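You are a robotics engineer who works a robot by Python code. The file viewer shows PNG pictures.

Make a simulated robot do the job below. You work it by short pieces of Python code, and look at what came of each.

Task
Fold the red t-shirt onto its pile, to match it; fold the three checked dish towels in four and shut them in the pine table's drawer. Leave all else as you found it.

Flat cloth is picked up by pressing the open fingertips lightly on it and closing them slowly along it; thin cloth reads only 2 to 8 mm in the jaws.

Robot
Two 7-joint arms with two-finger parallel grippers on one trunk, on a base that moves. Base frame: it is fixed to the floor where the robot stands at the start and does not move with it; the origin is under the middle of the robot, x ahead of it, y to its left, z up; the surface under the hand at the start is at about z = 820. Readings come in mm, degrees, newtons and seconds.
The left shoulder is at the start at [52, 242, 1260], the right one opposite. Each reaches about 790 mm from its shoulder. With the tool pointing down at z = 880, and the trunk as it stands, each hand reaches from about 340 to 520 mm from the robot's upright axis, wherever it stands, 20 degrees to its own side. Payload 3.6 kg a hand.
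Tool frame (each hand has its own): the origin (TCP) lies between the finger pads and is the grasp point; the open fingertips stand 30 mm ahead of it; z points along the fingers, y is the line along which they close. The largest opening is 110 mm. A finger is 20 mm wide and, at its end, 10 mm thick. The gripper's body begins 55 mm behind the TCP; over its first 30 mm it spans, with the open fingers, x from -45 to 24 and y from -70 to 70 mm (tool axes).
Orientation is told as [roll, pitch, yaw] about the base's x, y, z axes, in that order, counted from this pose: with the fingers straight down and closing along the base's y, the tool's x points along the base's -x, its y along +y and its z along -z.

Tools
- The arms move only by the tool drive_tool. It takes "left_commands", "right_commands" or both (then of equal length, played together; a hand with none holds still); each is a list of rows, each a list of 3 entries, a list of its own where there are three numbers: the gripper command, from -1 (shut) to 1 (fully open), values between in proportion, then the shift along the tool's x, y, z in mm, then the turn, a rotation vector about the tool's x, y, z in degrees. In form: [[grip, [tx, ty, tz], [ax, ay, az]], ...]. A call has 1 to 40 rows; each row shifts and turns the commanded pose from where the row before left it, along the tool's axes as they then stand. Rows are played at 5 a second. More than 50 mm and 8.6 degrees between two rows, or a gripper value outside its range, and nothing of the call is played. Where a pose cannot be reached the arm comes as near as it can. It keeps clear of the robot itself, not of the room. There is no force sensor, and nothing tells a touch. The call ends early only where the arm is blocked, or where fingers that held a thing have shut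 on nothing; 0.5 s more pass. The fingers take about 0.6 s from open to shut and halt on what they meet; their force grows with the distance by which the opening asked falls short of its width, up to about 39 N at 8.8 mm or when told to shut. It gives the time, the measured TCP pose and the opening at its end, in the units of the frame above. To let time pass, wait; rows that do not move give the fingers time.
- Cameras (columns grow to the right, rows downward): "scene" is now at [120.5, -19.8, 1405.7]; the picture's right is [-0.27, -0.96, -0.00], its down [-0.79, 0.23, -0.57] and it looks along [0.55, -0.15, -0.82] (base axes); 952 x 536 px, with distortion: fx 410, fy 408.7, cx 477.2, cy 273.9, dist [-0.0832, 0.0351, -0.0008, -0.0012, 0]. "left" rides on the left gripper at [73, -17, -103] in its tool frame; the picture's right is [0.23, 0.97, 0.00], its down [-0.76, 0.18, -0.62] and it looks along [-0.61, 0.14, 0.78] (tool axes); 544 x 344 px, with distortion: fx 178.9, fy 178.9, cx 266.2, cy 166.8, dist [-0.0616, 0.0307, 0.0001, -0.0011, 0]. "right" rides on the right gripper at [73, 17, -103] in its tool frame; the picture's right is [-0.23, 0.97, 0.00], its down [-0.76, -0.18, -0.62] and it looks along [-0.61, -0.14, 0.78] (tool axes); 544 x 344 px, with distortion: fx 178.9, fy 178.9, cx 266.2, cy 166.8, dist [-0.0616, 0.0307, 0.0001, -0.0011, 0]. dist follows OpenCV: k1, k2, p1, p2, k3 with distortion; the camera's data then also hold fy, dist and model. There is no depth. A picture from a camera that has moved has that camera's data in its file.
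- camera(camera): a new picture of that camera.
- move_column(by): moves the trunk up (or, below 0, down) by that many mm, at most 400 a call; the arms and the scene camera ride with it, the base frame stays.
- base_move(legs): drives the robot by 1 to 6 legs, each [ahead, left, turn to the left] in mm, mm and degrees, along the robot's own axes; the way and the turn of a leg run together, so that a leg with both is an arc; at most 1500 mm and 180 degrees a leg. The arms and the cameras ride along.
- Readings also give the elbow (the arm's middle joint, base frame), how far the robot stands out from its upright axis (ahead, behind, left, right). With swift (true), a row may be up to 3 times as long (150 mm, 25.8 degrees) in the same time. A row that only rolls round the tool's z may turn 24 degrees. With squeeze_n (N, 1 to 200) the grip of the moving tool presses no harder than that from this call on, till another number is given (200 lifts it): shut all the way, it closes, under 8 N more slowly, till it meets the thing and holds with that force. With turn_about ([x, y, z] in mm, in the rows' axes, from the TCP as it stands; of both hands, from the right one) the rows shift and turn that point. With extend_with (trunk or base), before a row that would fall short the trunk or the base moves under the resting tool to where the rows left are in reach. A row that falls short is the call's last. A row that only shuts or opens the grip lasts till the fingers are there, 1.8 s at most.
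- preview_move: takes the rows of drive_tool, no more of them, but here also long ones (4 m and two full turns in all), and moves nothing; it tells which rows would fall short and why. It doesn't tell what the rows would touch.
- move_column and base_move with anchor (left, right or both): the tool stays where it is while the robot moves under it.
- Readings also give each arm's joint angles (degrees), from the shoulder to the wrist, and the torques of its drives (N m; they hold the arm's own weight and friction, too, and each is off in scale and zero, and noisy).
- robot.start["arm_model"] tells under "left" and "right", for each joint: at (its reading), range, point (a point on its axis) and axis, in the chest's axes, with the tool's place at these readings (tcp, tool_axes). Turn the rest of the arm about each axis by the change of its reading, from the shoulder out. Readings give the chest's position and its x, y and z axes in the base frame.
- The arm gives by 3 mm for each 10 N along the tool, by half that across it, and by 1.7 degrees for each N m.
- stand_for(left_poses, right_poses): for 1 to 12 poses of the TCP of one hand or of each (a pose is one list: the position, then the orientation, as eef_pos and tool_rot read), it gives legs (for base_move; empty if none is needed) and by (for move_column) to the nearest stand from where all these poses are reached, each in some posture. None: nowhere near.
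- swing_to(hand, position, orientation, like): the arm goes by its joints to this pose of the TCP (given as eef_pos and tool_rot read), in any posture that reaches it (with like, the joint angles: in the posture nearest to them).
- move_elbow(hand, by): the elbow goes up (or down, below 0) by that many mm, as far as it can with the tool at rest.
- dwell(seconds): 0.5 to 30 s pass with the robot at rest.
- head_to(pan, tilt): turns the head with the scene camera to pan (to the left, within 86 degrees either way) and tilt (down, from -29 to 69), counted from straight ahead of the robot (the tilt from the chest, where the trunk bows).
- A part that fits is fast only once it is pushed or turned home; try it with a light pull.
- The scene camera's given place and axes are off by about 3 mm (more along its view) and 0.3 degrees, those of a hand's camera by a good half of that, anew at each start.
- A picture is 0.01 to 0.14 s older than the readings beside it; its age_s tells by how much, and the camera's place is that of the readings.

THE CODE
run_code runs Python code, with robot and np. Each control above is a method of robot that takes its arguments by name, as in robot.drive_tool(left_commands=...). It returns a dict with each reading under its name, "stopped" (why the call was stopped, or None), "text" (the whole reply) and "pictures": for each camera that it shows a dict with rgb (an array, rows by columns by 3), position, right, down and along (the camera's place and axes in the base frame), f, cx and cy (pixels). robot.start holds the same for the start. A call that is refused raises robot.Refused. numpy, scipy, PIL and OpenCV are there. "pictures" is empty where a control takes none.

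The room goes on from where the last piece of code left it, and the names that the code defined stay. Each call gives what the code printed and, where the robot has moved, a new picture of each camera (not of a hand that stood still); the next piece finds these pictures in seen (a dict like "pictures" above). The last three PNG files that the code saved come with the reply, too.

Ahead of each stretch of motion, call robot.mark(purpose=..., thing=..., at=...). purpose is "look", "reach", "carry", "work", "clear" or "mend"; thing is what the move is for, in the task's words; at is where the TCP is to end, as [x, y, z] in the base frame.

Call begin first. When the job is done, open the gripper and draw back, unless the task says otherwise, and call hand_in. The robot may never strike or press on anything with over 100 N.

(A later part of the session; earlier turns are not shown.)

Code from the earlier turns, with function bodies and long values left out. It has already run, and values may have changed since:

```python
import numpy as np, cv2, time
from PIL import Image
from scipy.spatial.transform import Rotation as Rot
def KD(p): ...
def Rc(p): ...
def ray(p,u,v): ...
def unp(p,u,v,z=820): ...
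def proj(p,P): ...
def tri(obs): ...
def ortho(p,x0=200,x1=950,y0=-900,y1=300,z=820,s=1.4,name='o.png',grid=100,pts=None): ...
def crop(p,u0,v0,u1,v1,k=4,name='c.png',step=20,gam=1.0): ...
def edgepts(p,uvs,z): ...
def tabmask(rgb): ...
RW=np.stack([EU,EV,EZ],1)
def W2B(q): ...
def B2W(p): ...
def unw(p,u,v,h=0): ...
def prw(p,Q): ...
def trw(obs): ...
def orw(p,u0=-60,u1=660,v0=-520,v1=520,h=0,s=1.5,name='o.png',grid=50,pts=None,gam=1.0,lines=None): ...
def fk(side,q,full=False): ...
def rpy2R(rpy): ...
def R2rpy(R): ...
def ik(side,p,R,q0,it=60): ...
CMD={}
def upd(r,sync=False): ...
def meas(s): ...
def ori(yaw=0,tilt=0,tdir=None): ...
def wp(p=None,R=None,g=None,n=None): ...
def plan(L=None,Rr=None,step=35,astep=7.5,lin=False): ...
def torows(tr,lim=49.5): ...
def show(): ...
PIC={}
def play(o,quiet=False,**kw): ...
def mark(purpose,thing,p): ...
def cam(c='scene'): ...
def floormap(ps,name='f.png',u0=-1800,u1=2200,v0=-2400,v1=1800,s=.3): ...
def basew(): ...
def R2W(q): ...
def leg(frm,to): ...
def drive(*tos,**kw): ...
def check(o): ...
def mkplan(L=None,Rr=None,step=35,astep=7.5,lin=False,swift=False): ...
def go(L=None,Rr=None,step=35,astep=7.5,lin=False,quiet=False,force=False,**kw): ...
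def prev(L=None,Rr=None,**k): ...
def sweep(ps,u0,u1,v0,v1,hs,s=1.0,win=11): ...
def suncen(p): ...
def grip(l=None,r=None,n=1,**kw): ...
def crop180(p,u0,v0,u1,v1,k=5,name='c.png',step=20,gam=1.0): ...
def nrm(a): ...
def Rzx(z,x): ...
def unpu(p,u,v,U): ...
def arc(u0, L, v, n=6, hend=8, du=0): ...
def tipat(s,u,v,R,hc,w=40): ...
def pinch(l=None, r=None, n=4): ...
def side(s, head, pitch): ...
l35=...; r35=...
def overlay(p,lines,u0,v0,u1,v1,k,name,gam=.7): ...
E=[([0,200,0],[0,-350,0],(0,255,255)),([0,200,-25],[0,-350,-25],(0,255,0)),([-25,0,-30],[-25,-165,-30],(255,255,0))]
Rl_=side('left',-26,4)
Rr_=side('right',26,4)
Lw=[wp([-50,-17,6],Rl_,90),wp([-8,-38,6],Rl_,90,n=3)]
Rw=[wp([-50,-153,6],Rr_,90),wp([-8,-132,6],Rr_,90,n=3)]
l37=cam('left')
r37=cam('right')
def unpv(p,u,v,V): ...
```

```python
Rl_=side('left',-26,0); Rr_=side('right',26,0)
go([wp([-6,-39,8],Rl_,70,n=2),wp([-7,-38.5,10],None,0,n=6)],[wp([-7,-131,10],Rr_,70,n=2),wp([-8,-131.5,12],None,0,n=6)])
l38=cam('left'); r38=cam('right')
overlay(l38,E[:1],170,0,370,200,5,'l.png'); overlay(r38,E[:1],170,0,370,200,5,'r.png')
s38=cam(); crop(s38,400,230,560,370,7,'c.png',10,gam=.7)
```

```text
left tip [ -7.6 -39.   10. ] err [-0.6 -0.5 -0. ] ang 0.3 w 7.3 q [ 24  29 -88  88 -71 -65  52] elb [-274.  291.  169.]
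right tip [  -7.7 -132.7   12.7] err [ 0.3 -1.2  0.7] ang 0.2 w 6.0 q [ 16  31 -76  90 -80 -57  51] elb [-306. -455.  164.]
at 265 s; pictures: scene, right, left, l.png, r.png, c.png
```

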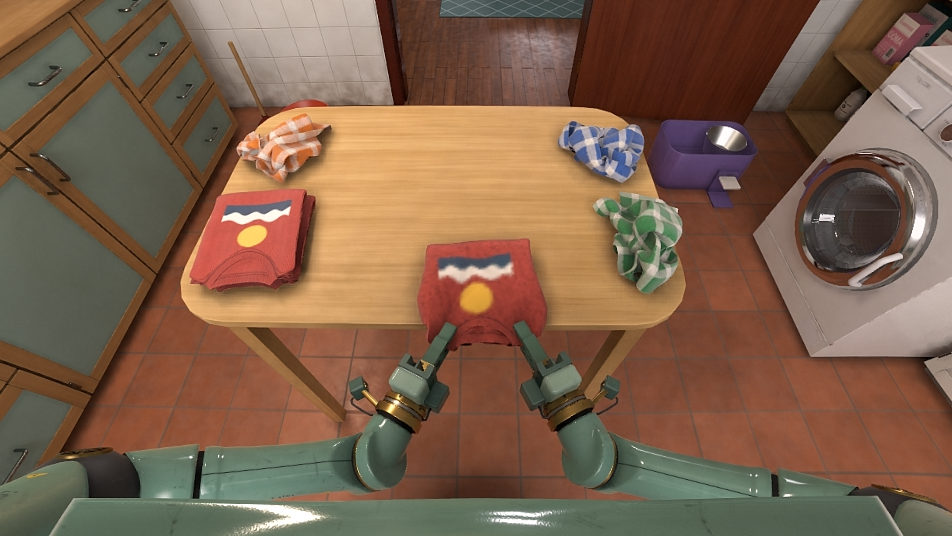

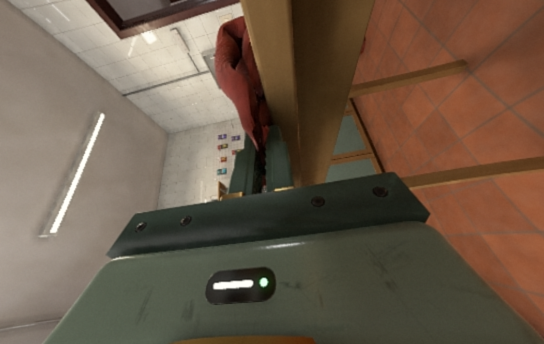

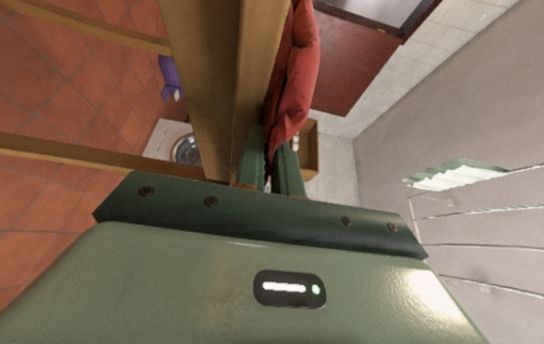

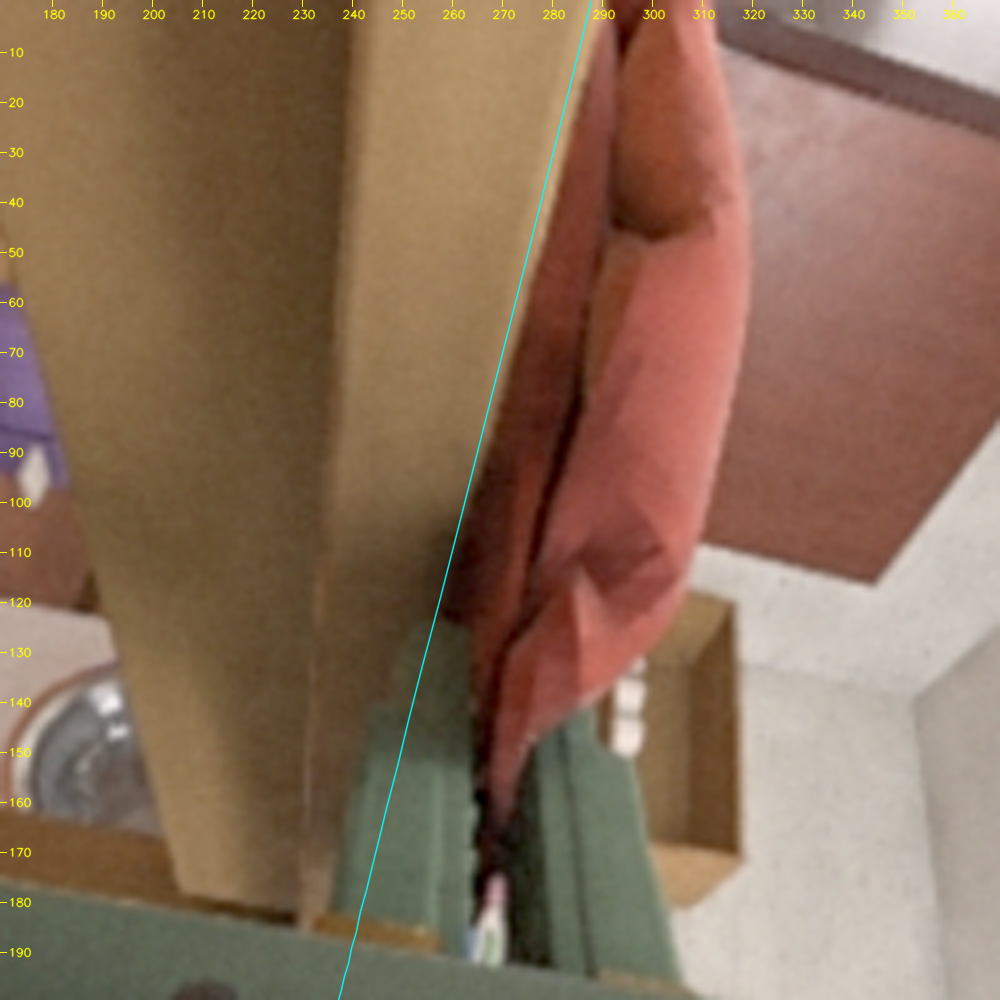

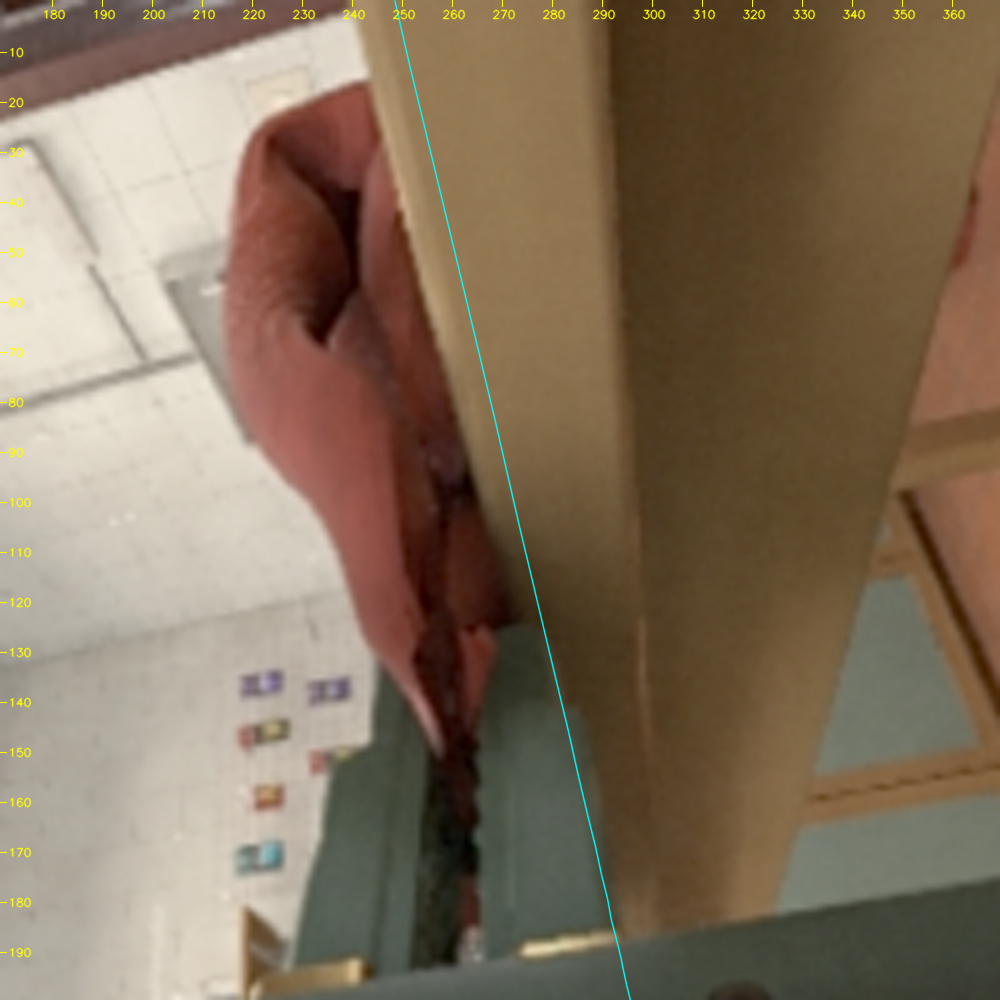

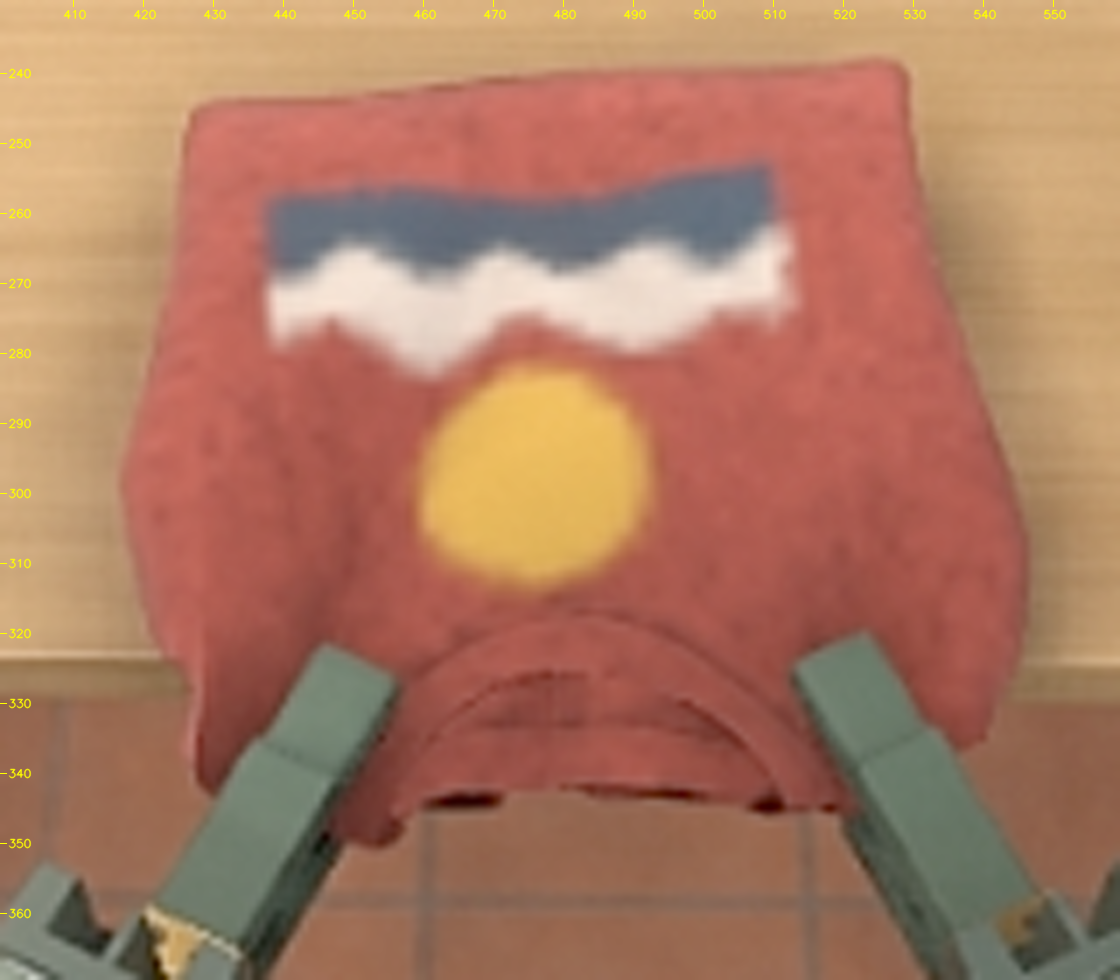

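```python
C0=(CMD['left']['p']+CMD['right']['p'])/2
PAIR={s:(CMD[s]['p']-C0,CMD[s]['R']) for s in('left','right')}
def pair(C,phi,psi=0,g=None,n=None,spread=0):
    M=Rot.from_euler('z',psi,degrees=True).as_matrix()@Rot.from_euler('y',phi,degrees=True).as_matrix()
    return [wp(np.array(C,float)+M@(PAIR[s][0]+[0,spread*(1 if s=='left' else -1),0]),M@PAIR[s][1],g,n) for s in('left','right')]
def gopair(ws,**k): return go([w[0] for w in ws],[w[1] for w in ws],**k)
mark('carry','red t-shirt',[95,-85,225])
gopair([pair([2,-85,60],14),pair([40,-85,125],32),pair([85,-85,185],48),pair([95,-85,225],52)],step=22)
s39=cam(); l39=cam('left')
crop(s39,380,120,580,300,6,'c.png',10,gam=.7)
```

```text
left tip [ 93.5 -38.9 224.4] err [-1.  -0.4  0.4] ang 0.4 w 7.1 q [ 70  36 -72 118  66 -77   2] elb [-123.  328.  334.]
right tip [  94.9 -132.6  226.5] err [-0.5 -1.1  0.5] ang 0.2 w 5.3 q [ 62  37 -63 119  68 -82  -2] elb [-137. -487.  308.]
at 269 s; pictures: scene, right, left, c.png
```

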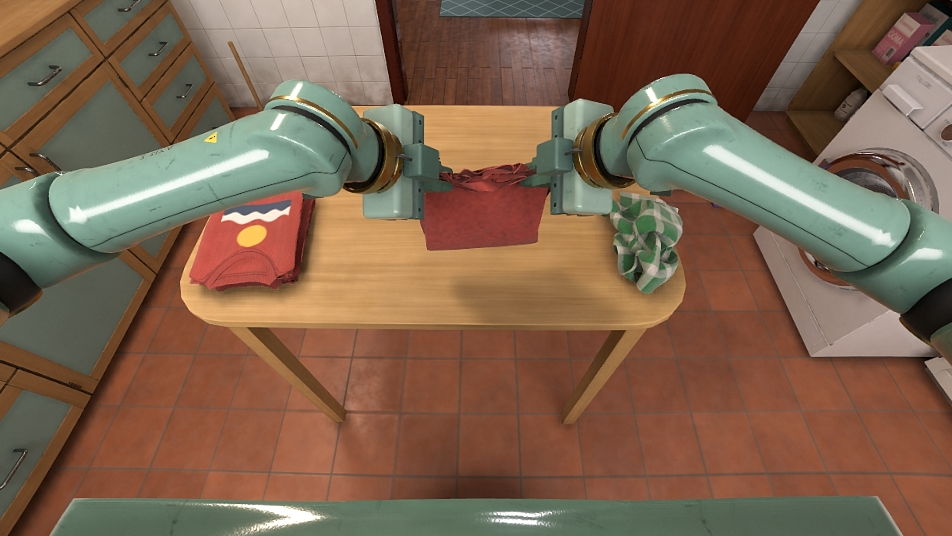

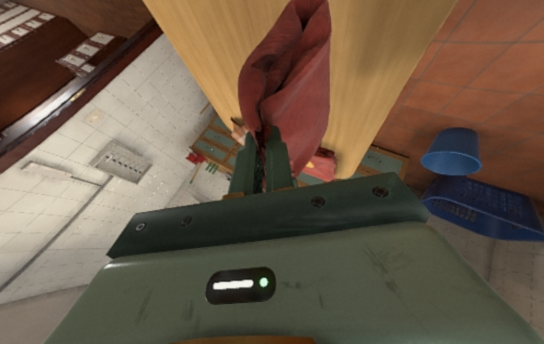

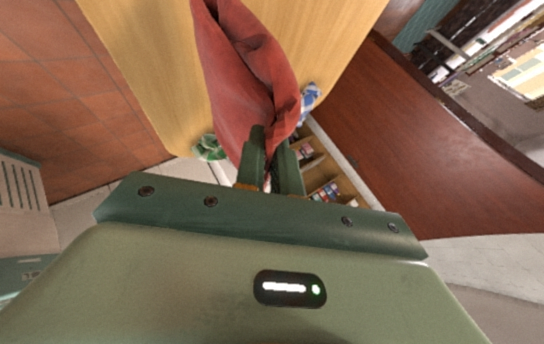

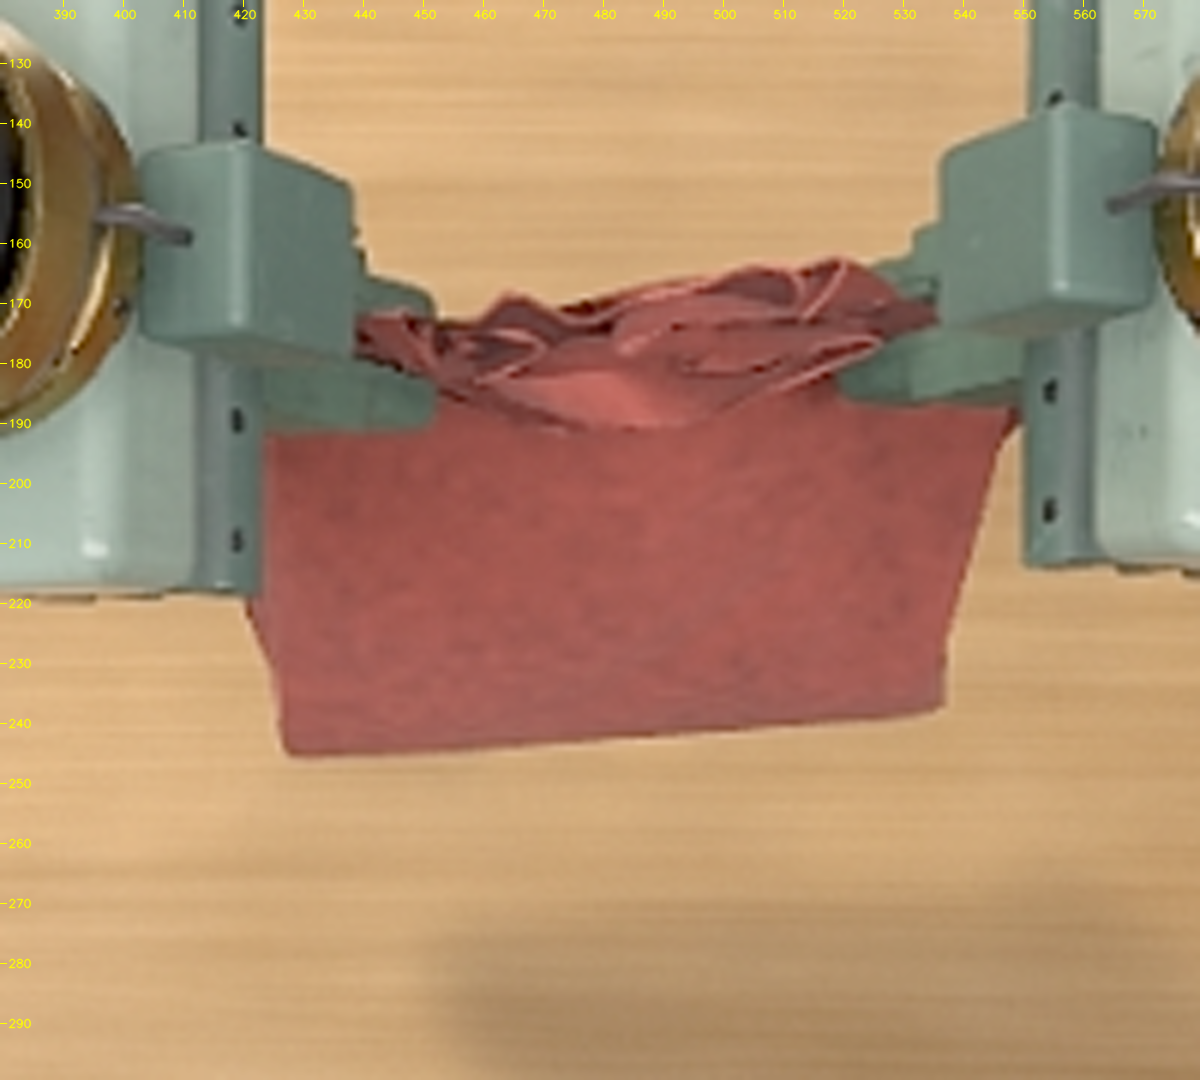

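```python
mark('carry','red t-shirt',[120,320,225])
drive((-395,320,0))
time.sleep(1)
s40=cam(); l40=cam('left'); r40=cam('right')
crop(s40,370,130,590,350,5,'c.png',10,gam=.7)
crop(r40,200,0,370,140,7,'r.png',10,gam=.7);crop(l40,160,0,330,140,7,'l.png',10,gam=.7)
show()
```

```text
base [-388.9  316.1   -0.4] None [530.0, 300.0, 480.0, 480.0]
left tip [121.8 350.3 224.6] err [0. 0. 0.] ang 0.0 w 7.1 q [ 70  36 -72 118  66 -77   2] elb [-93. 717. 334.]
right tip [122.6 256.1 226.5] err [0. 0. 0.] ang 0.0 w 5.3 q [ 62  37 -63 119  68 -82  -2] elb [-113.  -98.  308.]
at 272 s; pictures: scene, right, left, c.png, r.png, l.png
```

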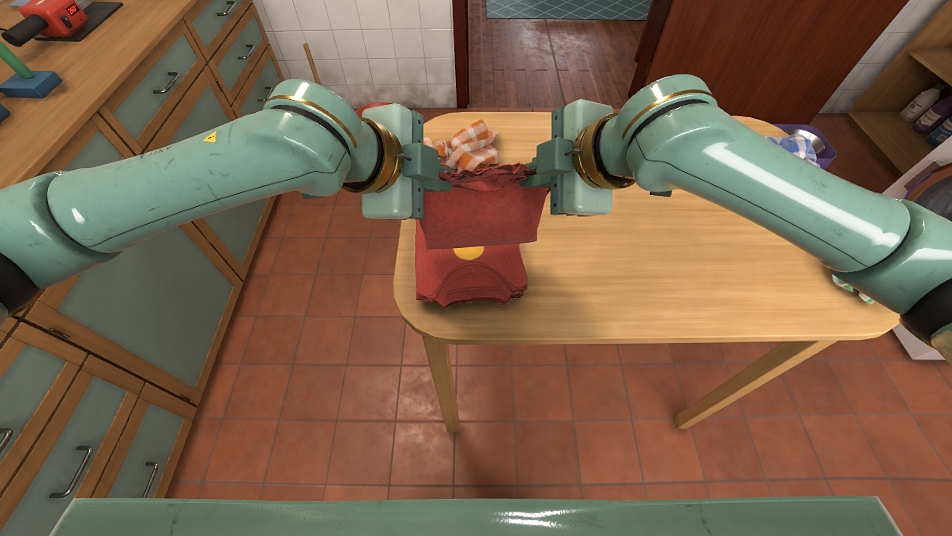

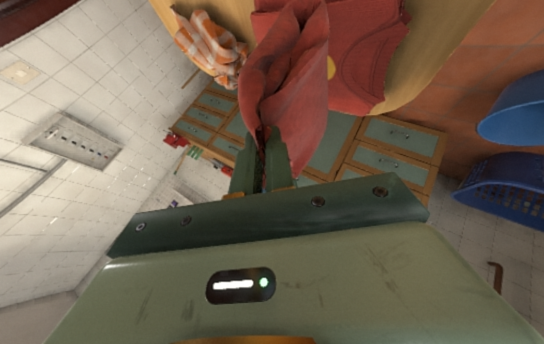

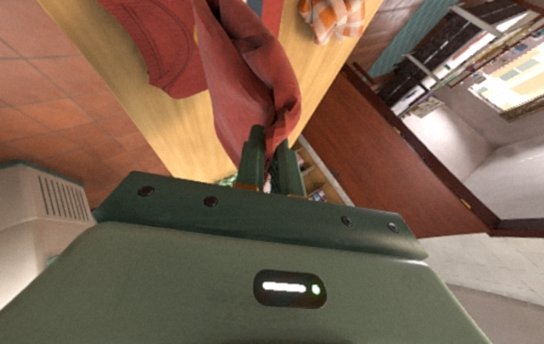

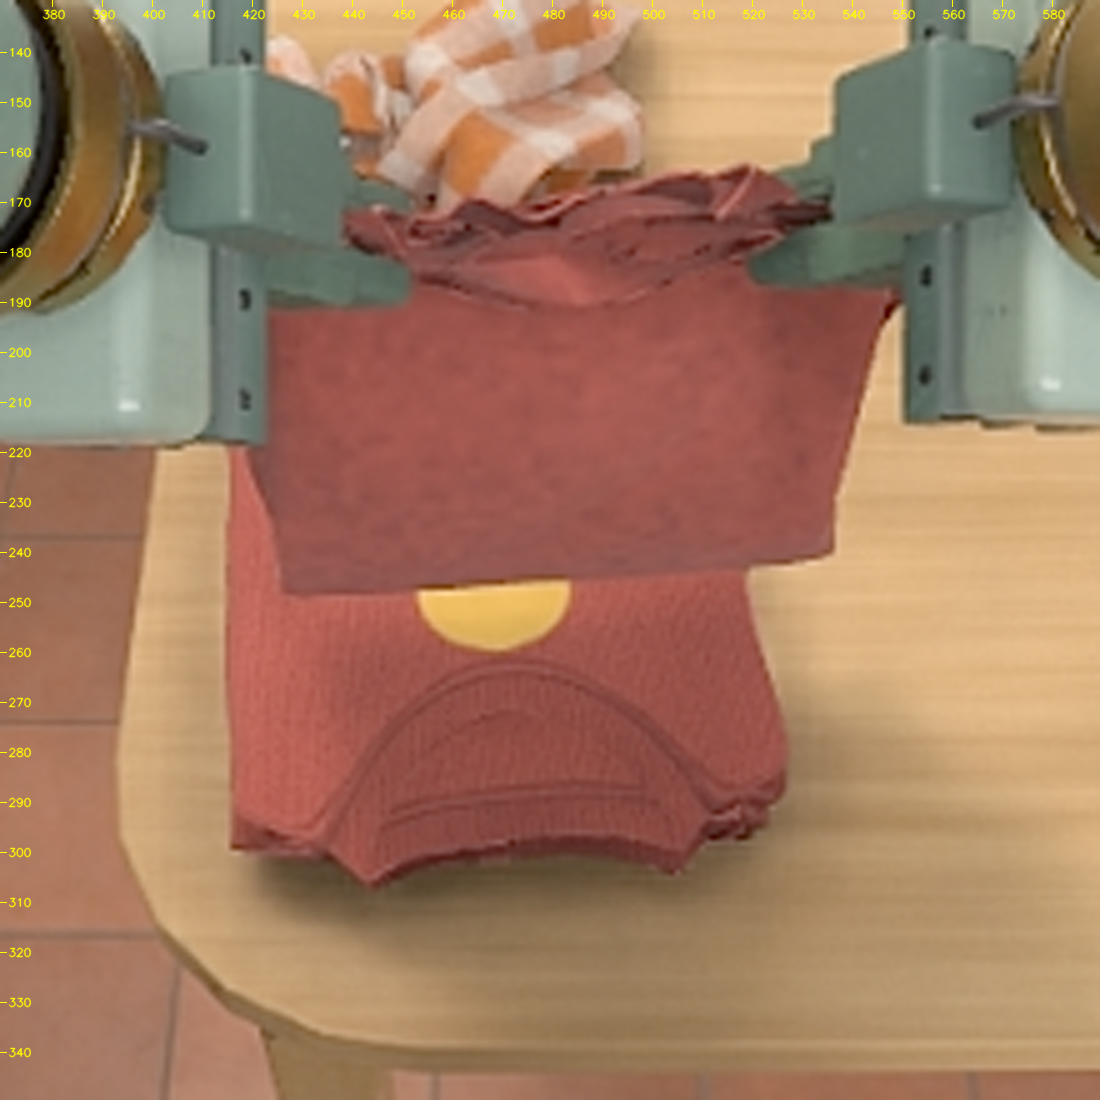

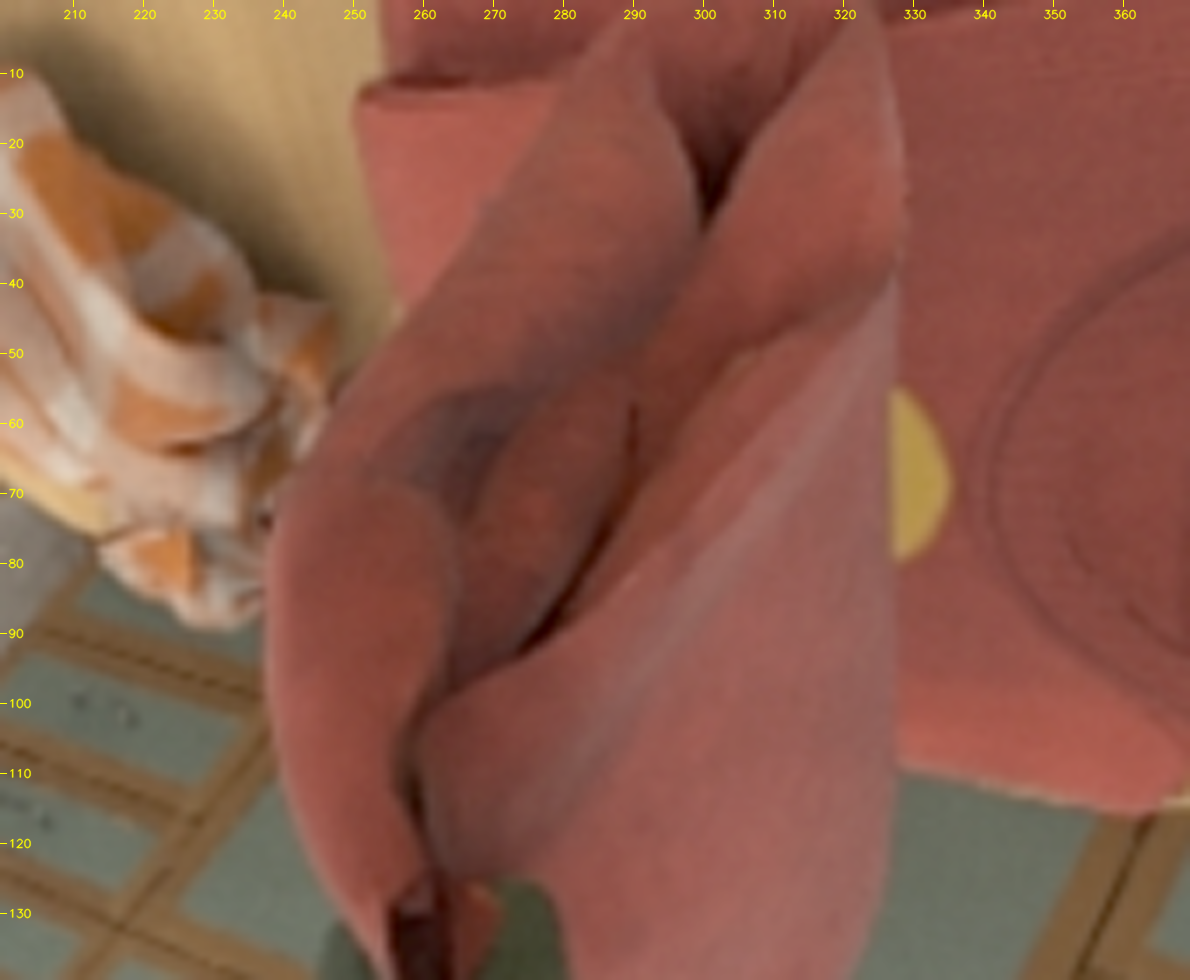

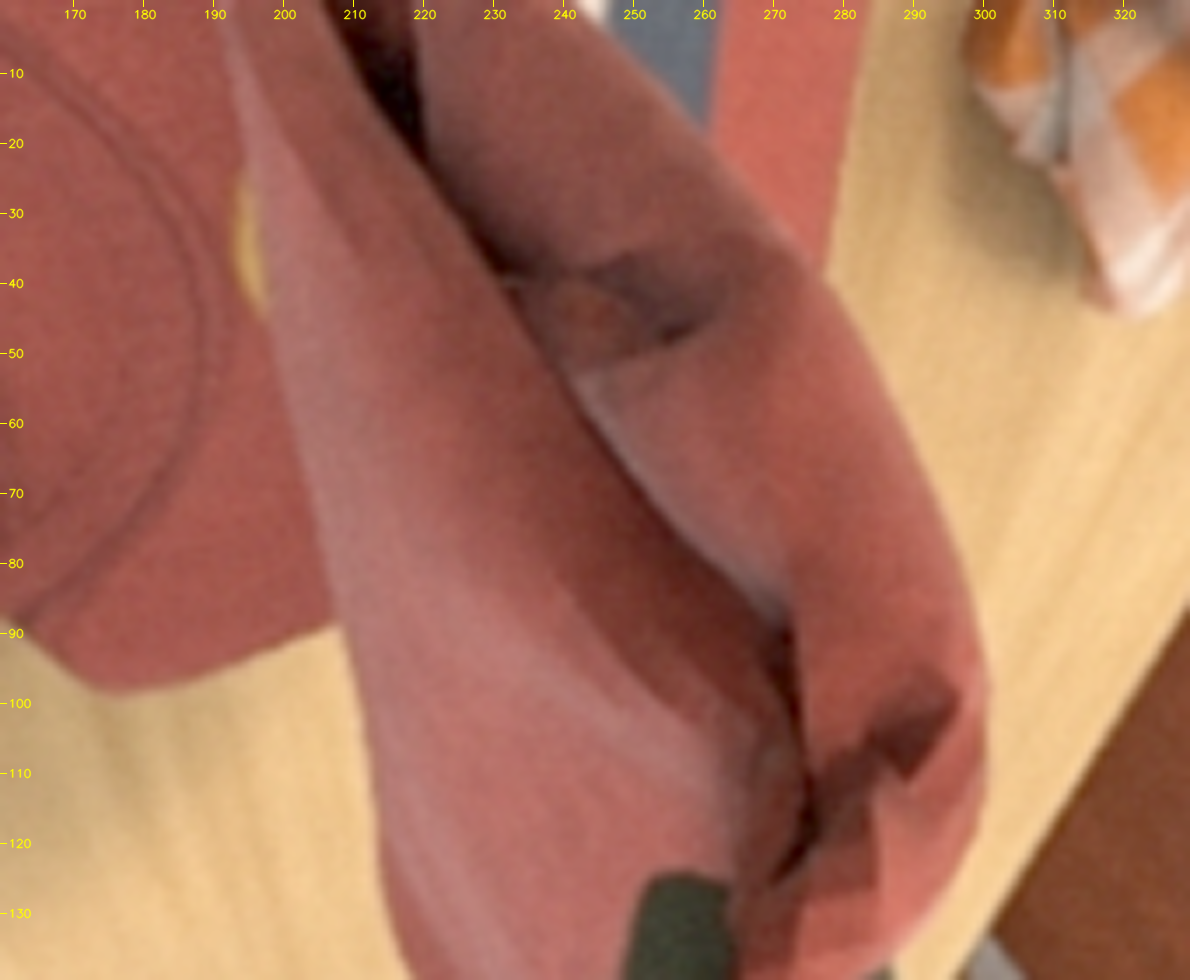

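```python
import inspect
print(PAIR)
show()
```

```text
{'left': (array([ 0.5, 46.5, -1. ]), array([[ 0.4,  0. ,  0.9],
       [ 0.9,  0. , -0.4],
       [ 0. ,  1. ,  0. ]])), 'right': (array([ -0.5, -46.5,   1. ]), array([[ 0.4,  0. ,  0.9],
       [-0.9,  0. ,  0.4],
       [ 0. , -1. ,  0. ]]))}
left tip [121.8 350.3 224.6] err [0. 0. 0.] ang 0.0 w 7.1 q [ 70  36 -72 118  66 -77   2] elb [-93. 717. 334.]
right tip [122.6 256.1 226.5] err [0. 0. 0.] ang 0.0 w 5.3 q [ 62  37 -63 119  68 -82  -2] elb [-113.  -98.  308.]
at 272 s; pictures: none, as the robot has not moved
```

```python
p=cam('scene'); Image.fromarray(p['rgb']).save('s.png')
orw(p,-60,500,0,520,h=33,s=2,name='o.png')
a=cam('left'); b=cam('right')
Image.fromarray(np.vstack([a['rgb'],b['rgb']])).resize((1088,1376)).save('h.png')
```

```text
at 272 s; pictures: s.png, o.png, h.png
```

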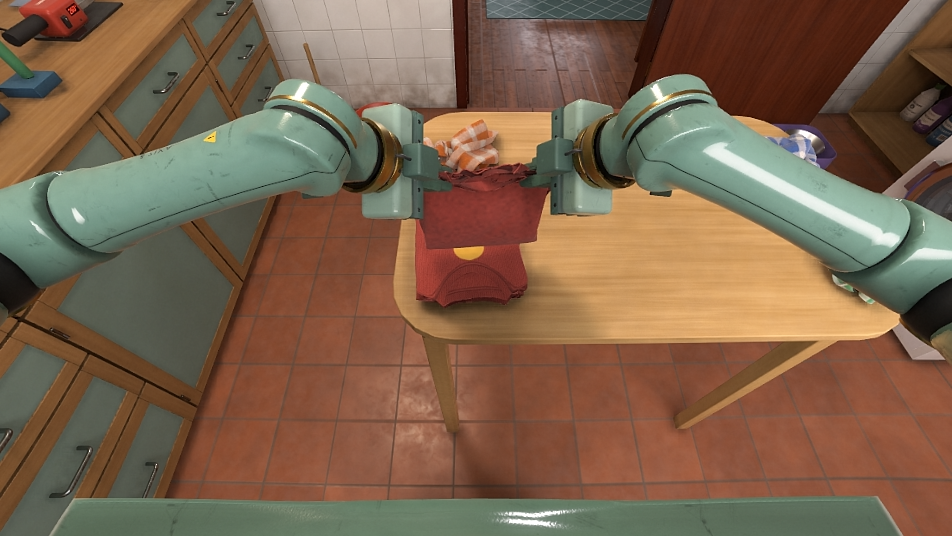

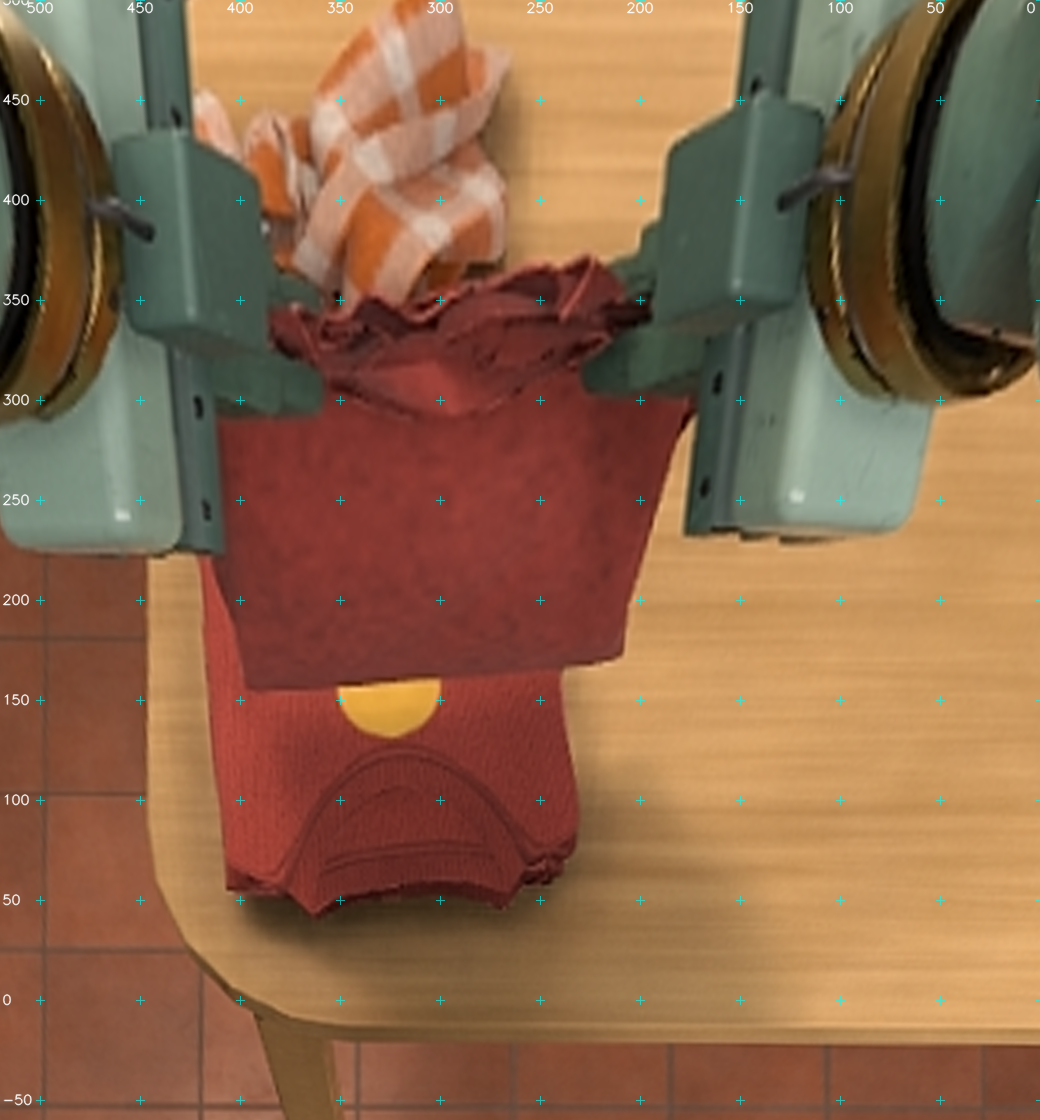

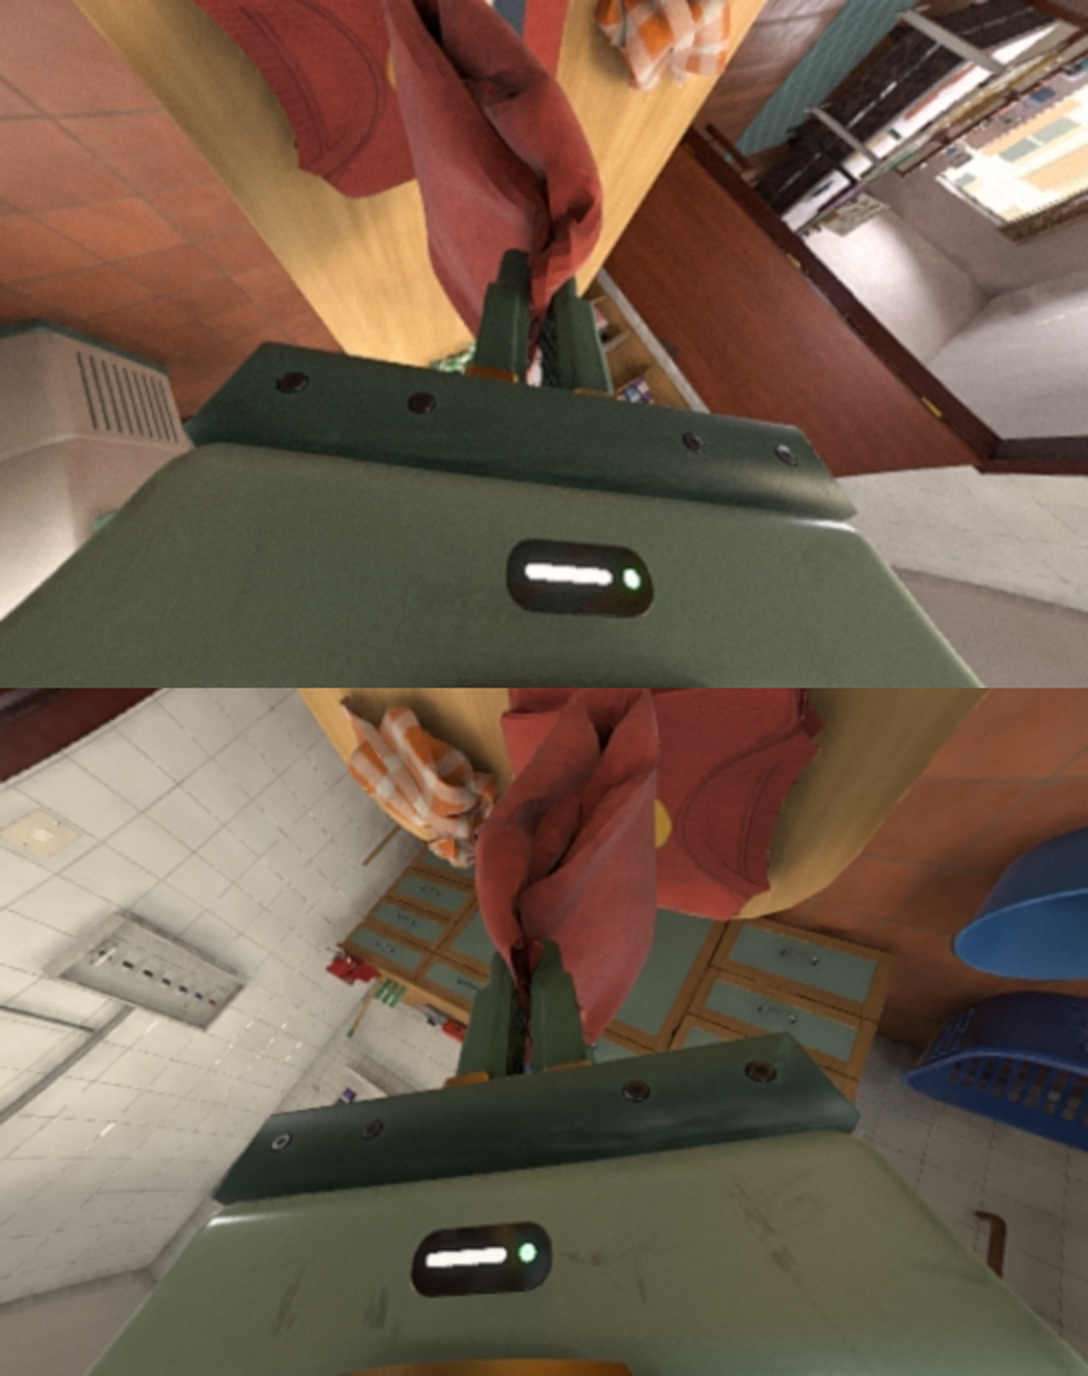

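```python
mark('carry','red t-shirt',(246,334,210))
gopair([pair((200,322,226),52,2),pair((246,335,210),52,3.2)])
p=cam('scene'); crop(p,360,60,620,330,4,'c.png')
a=PIC['left']; b=PIC['right']
Image.fromarray(np.vstack([a['rgb'],b['rgb']])).resize((1088,1376)).save('h.png')
```

```text
left tip [243.  378.8 209. ] err [ 0.1 -2.6  0. ] ang 0.2 w 7.1 q [ 72  30 -70  89  71 -65 -20] elb [-74. 686. 338.]
right tip [248.6 286.9 211.3] err [-0.5 -1.7  0.3] ang 0.3 w 5.3 q [ 68  22 -62  82  74 -68 -31] elb [-68. -21. 317.]
at 274 s; pictures: scene, right, left, c.png, h.png
```

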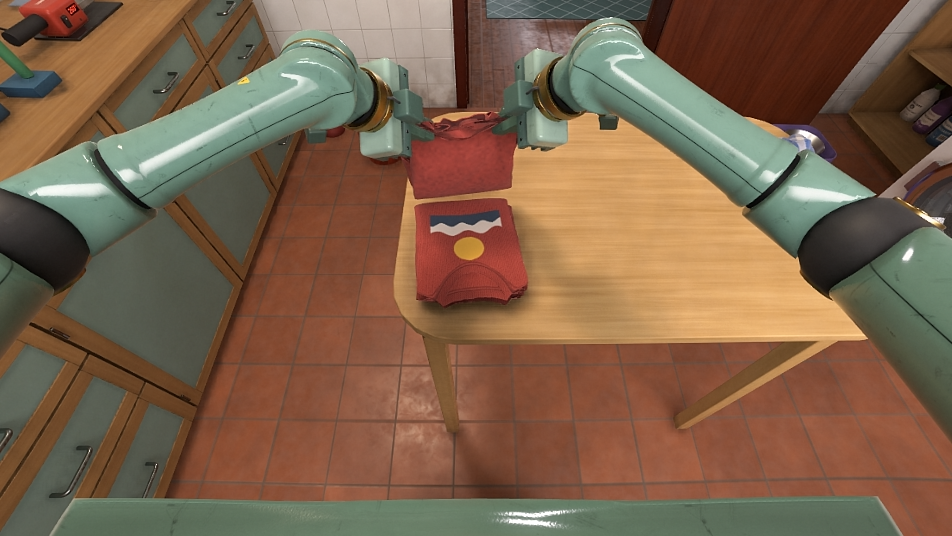

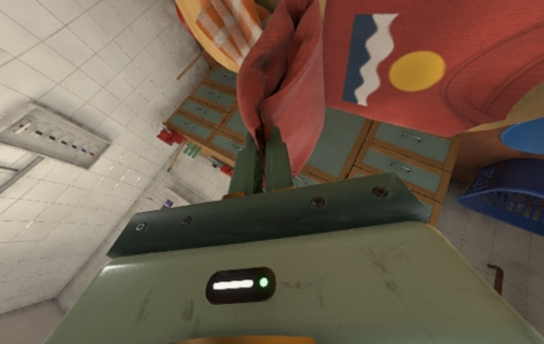

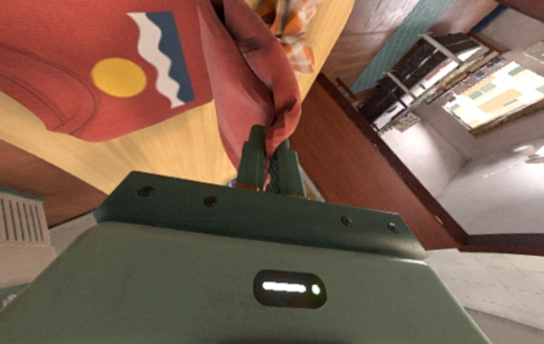

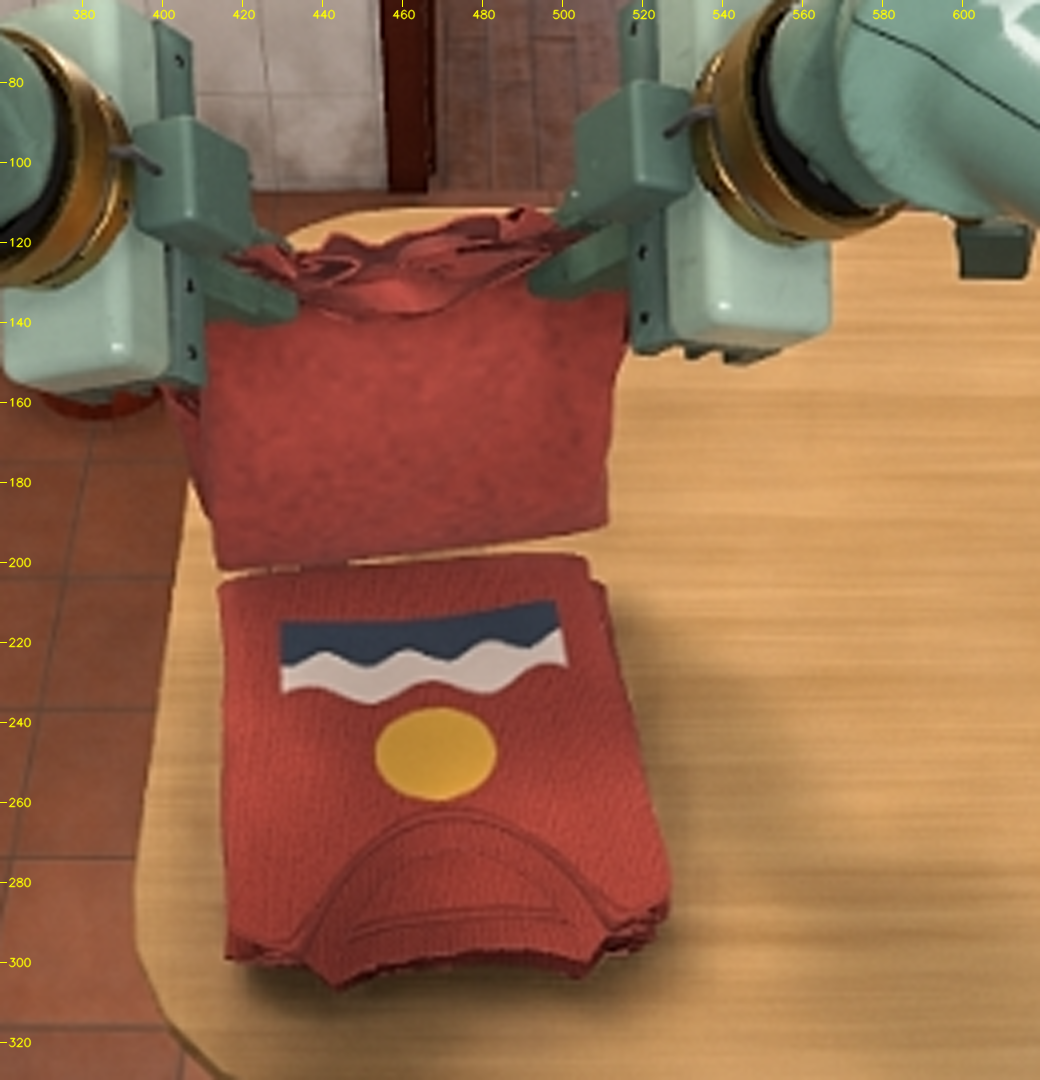

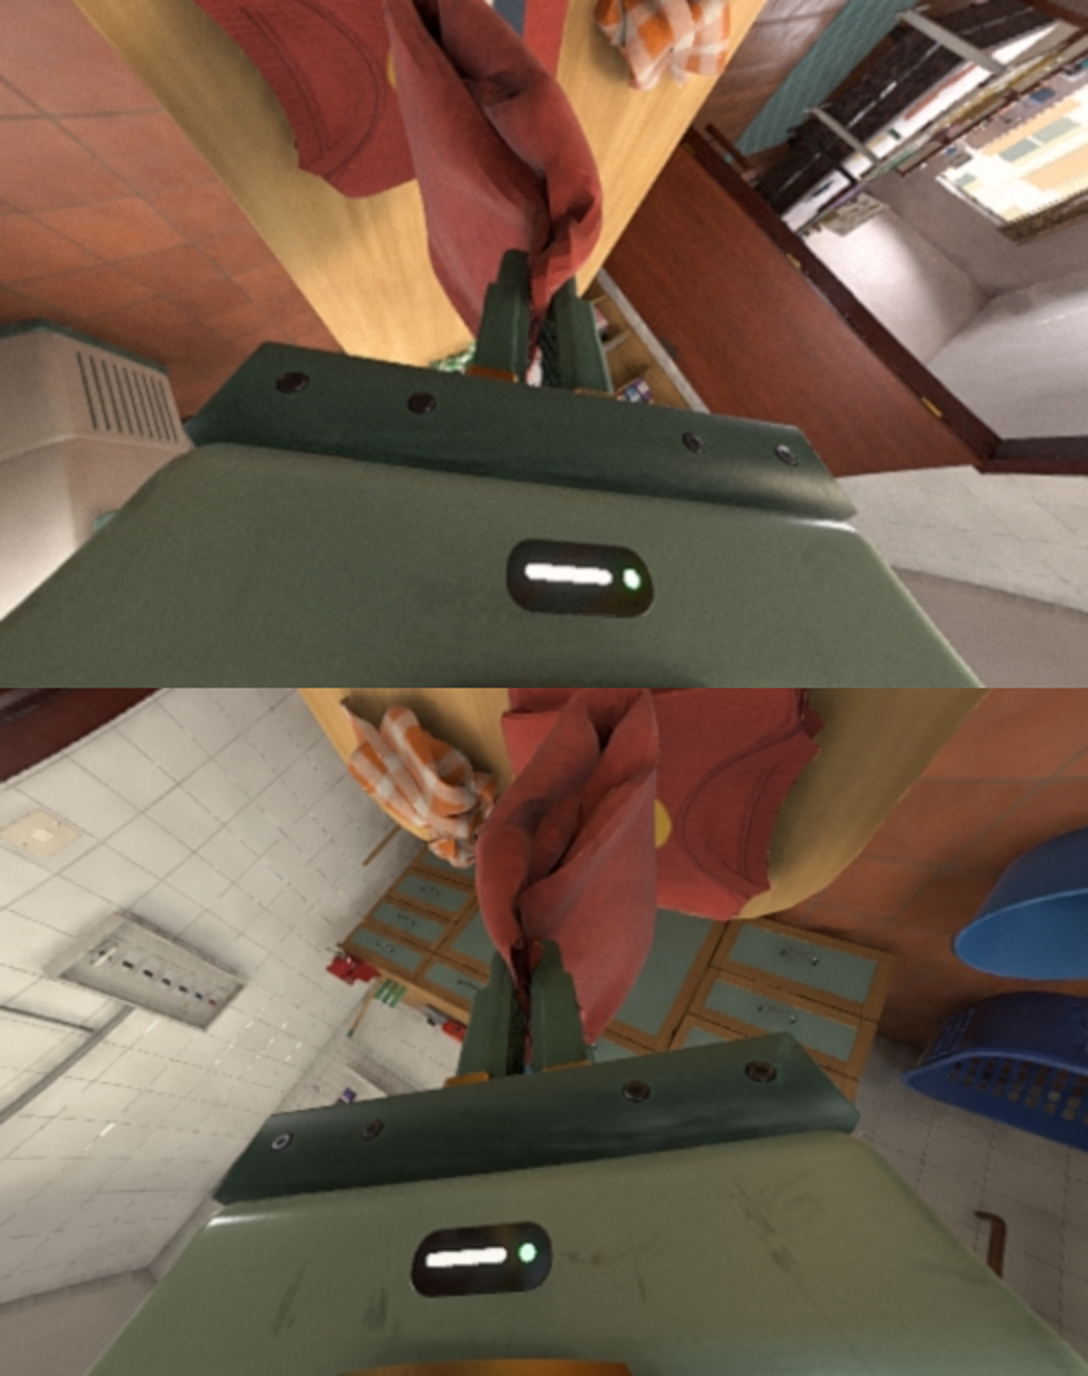

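```python
print(unw(PIC['scene'],414,202,45),unw(PIC['scene'],511,190.5,45))
mark('carry','red t-shirt',(150,325,140))
ws=[pair((244,335,198),52,3.2)]
for a,ph in((75,50),(60,46),(45,41)):
    r=157; ws.append(pair((258-r*np.cos(np.radians(a)),336-0.1*r*np.cos(np.radians(a)),40+r*np.sin(np.radians(a))),ph,3.4))
gopair(ws,step=20)
p=cam('scene'); crop(p,360,100,620,330,4,'c.png')
```

```text
[251.9 424.1  45. ] [280.3 247.5  45. ]
left tip [143.2 368.9 150.5] err [-0.7 -2.4  0.5] ang 0.4 w 7.1 q [ 54  37 -72 114  36 -66   1] elb [-132.  720.  272.]
right tip [148.4 276.5 152.3] err [-1.6 -2.   0.2] ang 0.3 w 5.3 q [ 49  33 -63 110  42 -62 -16] elb [-141.  -76.  249.]
at 277 s; pictures: scene, right, left, c.png
```

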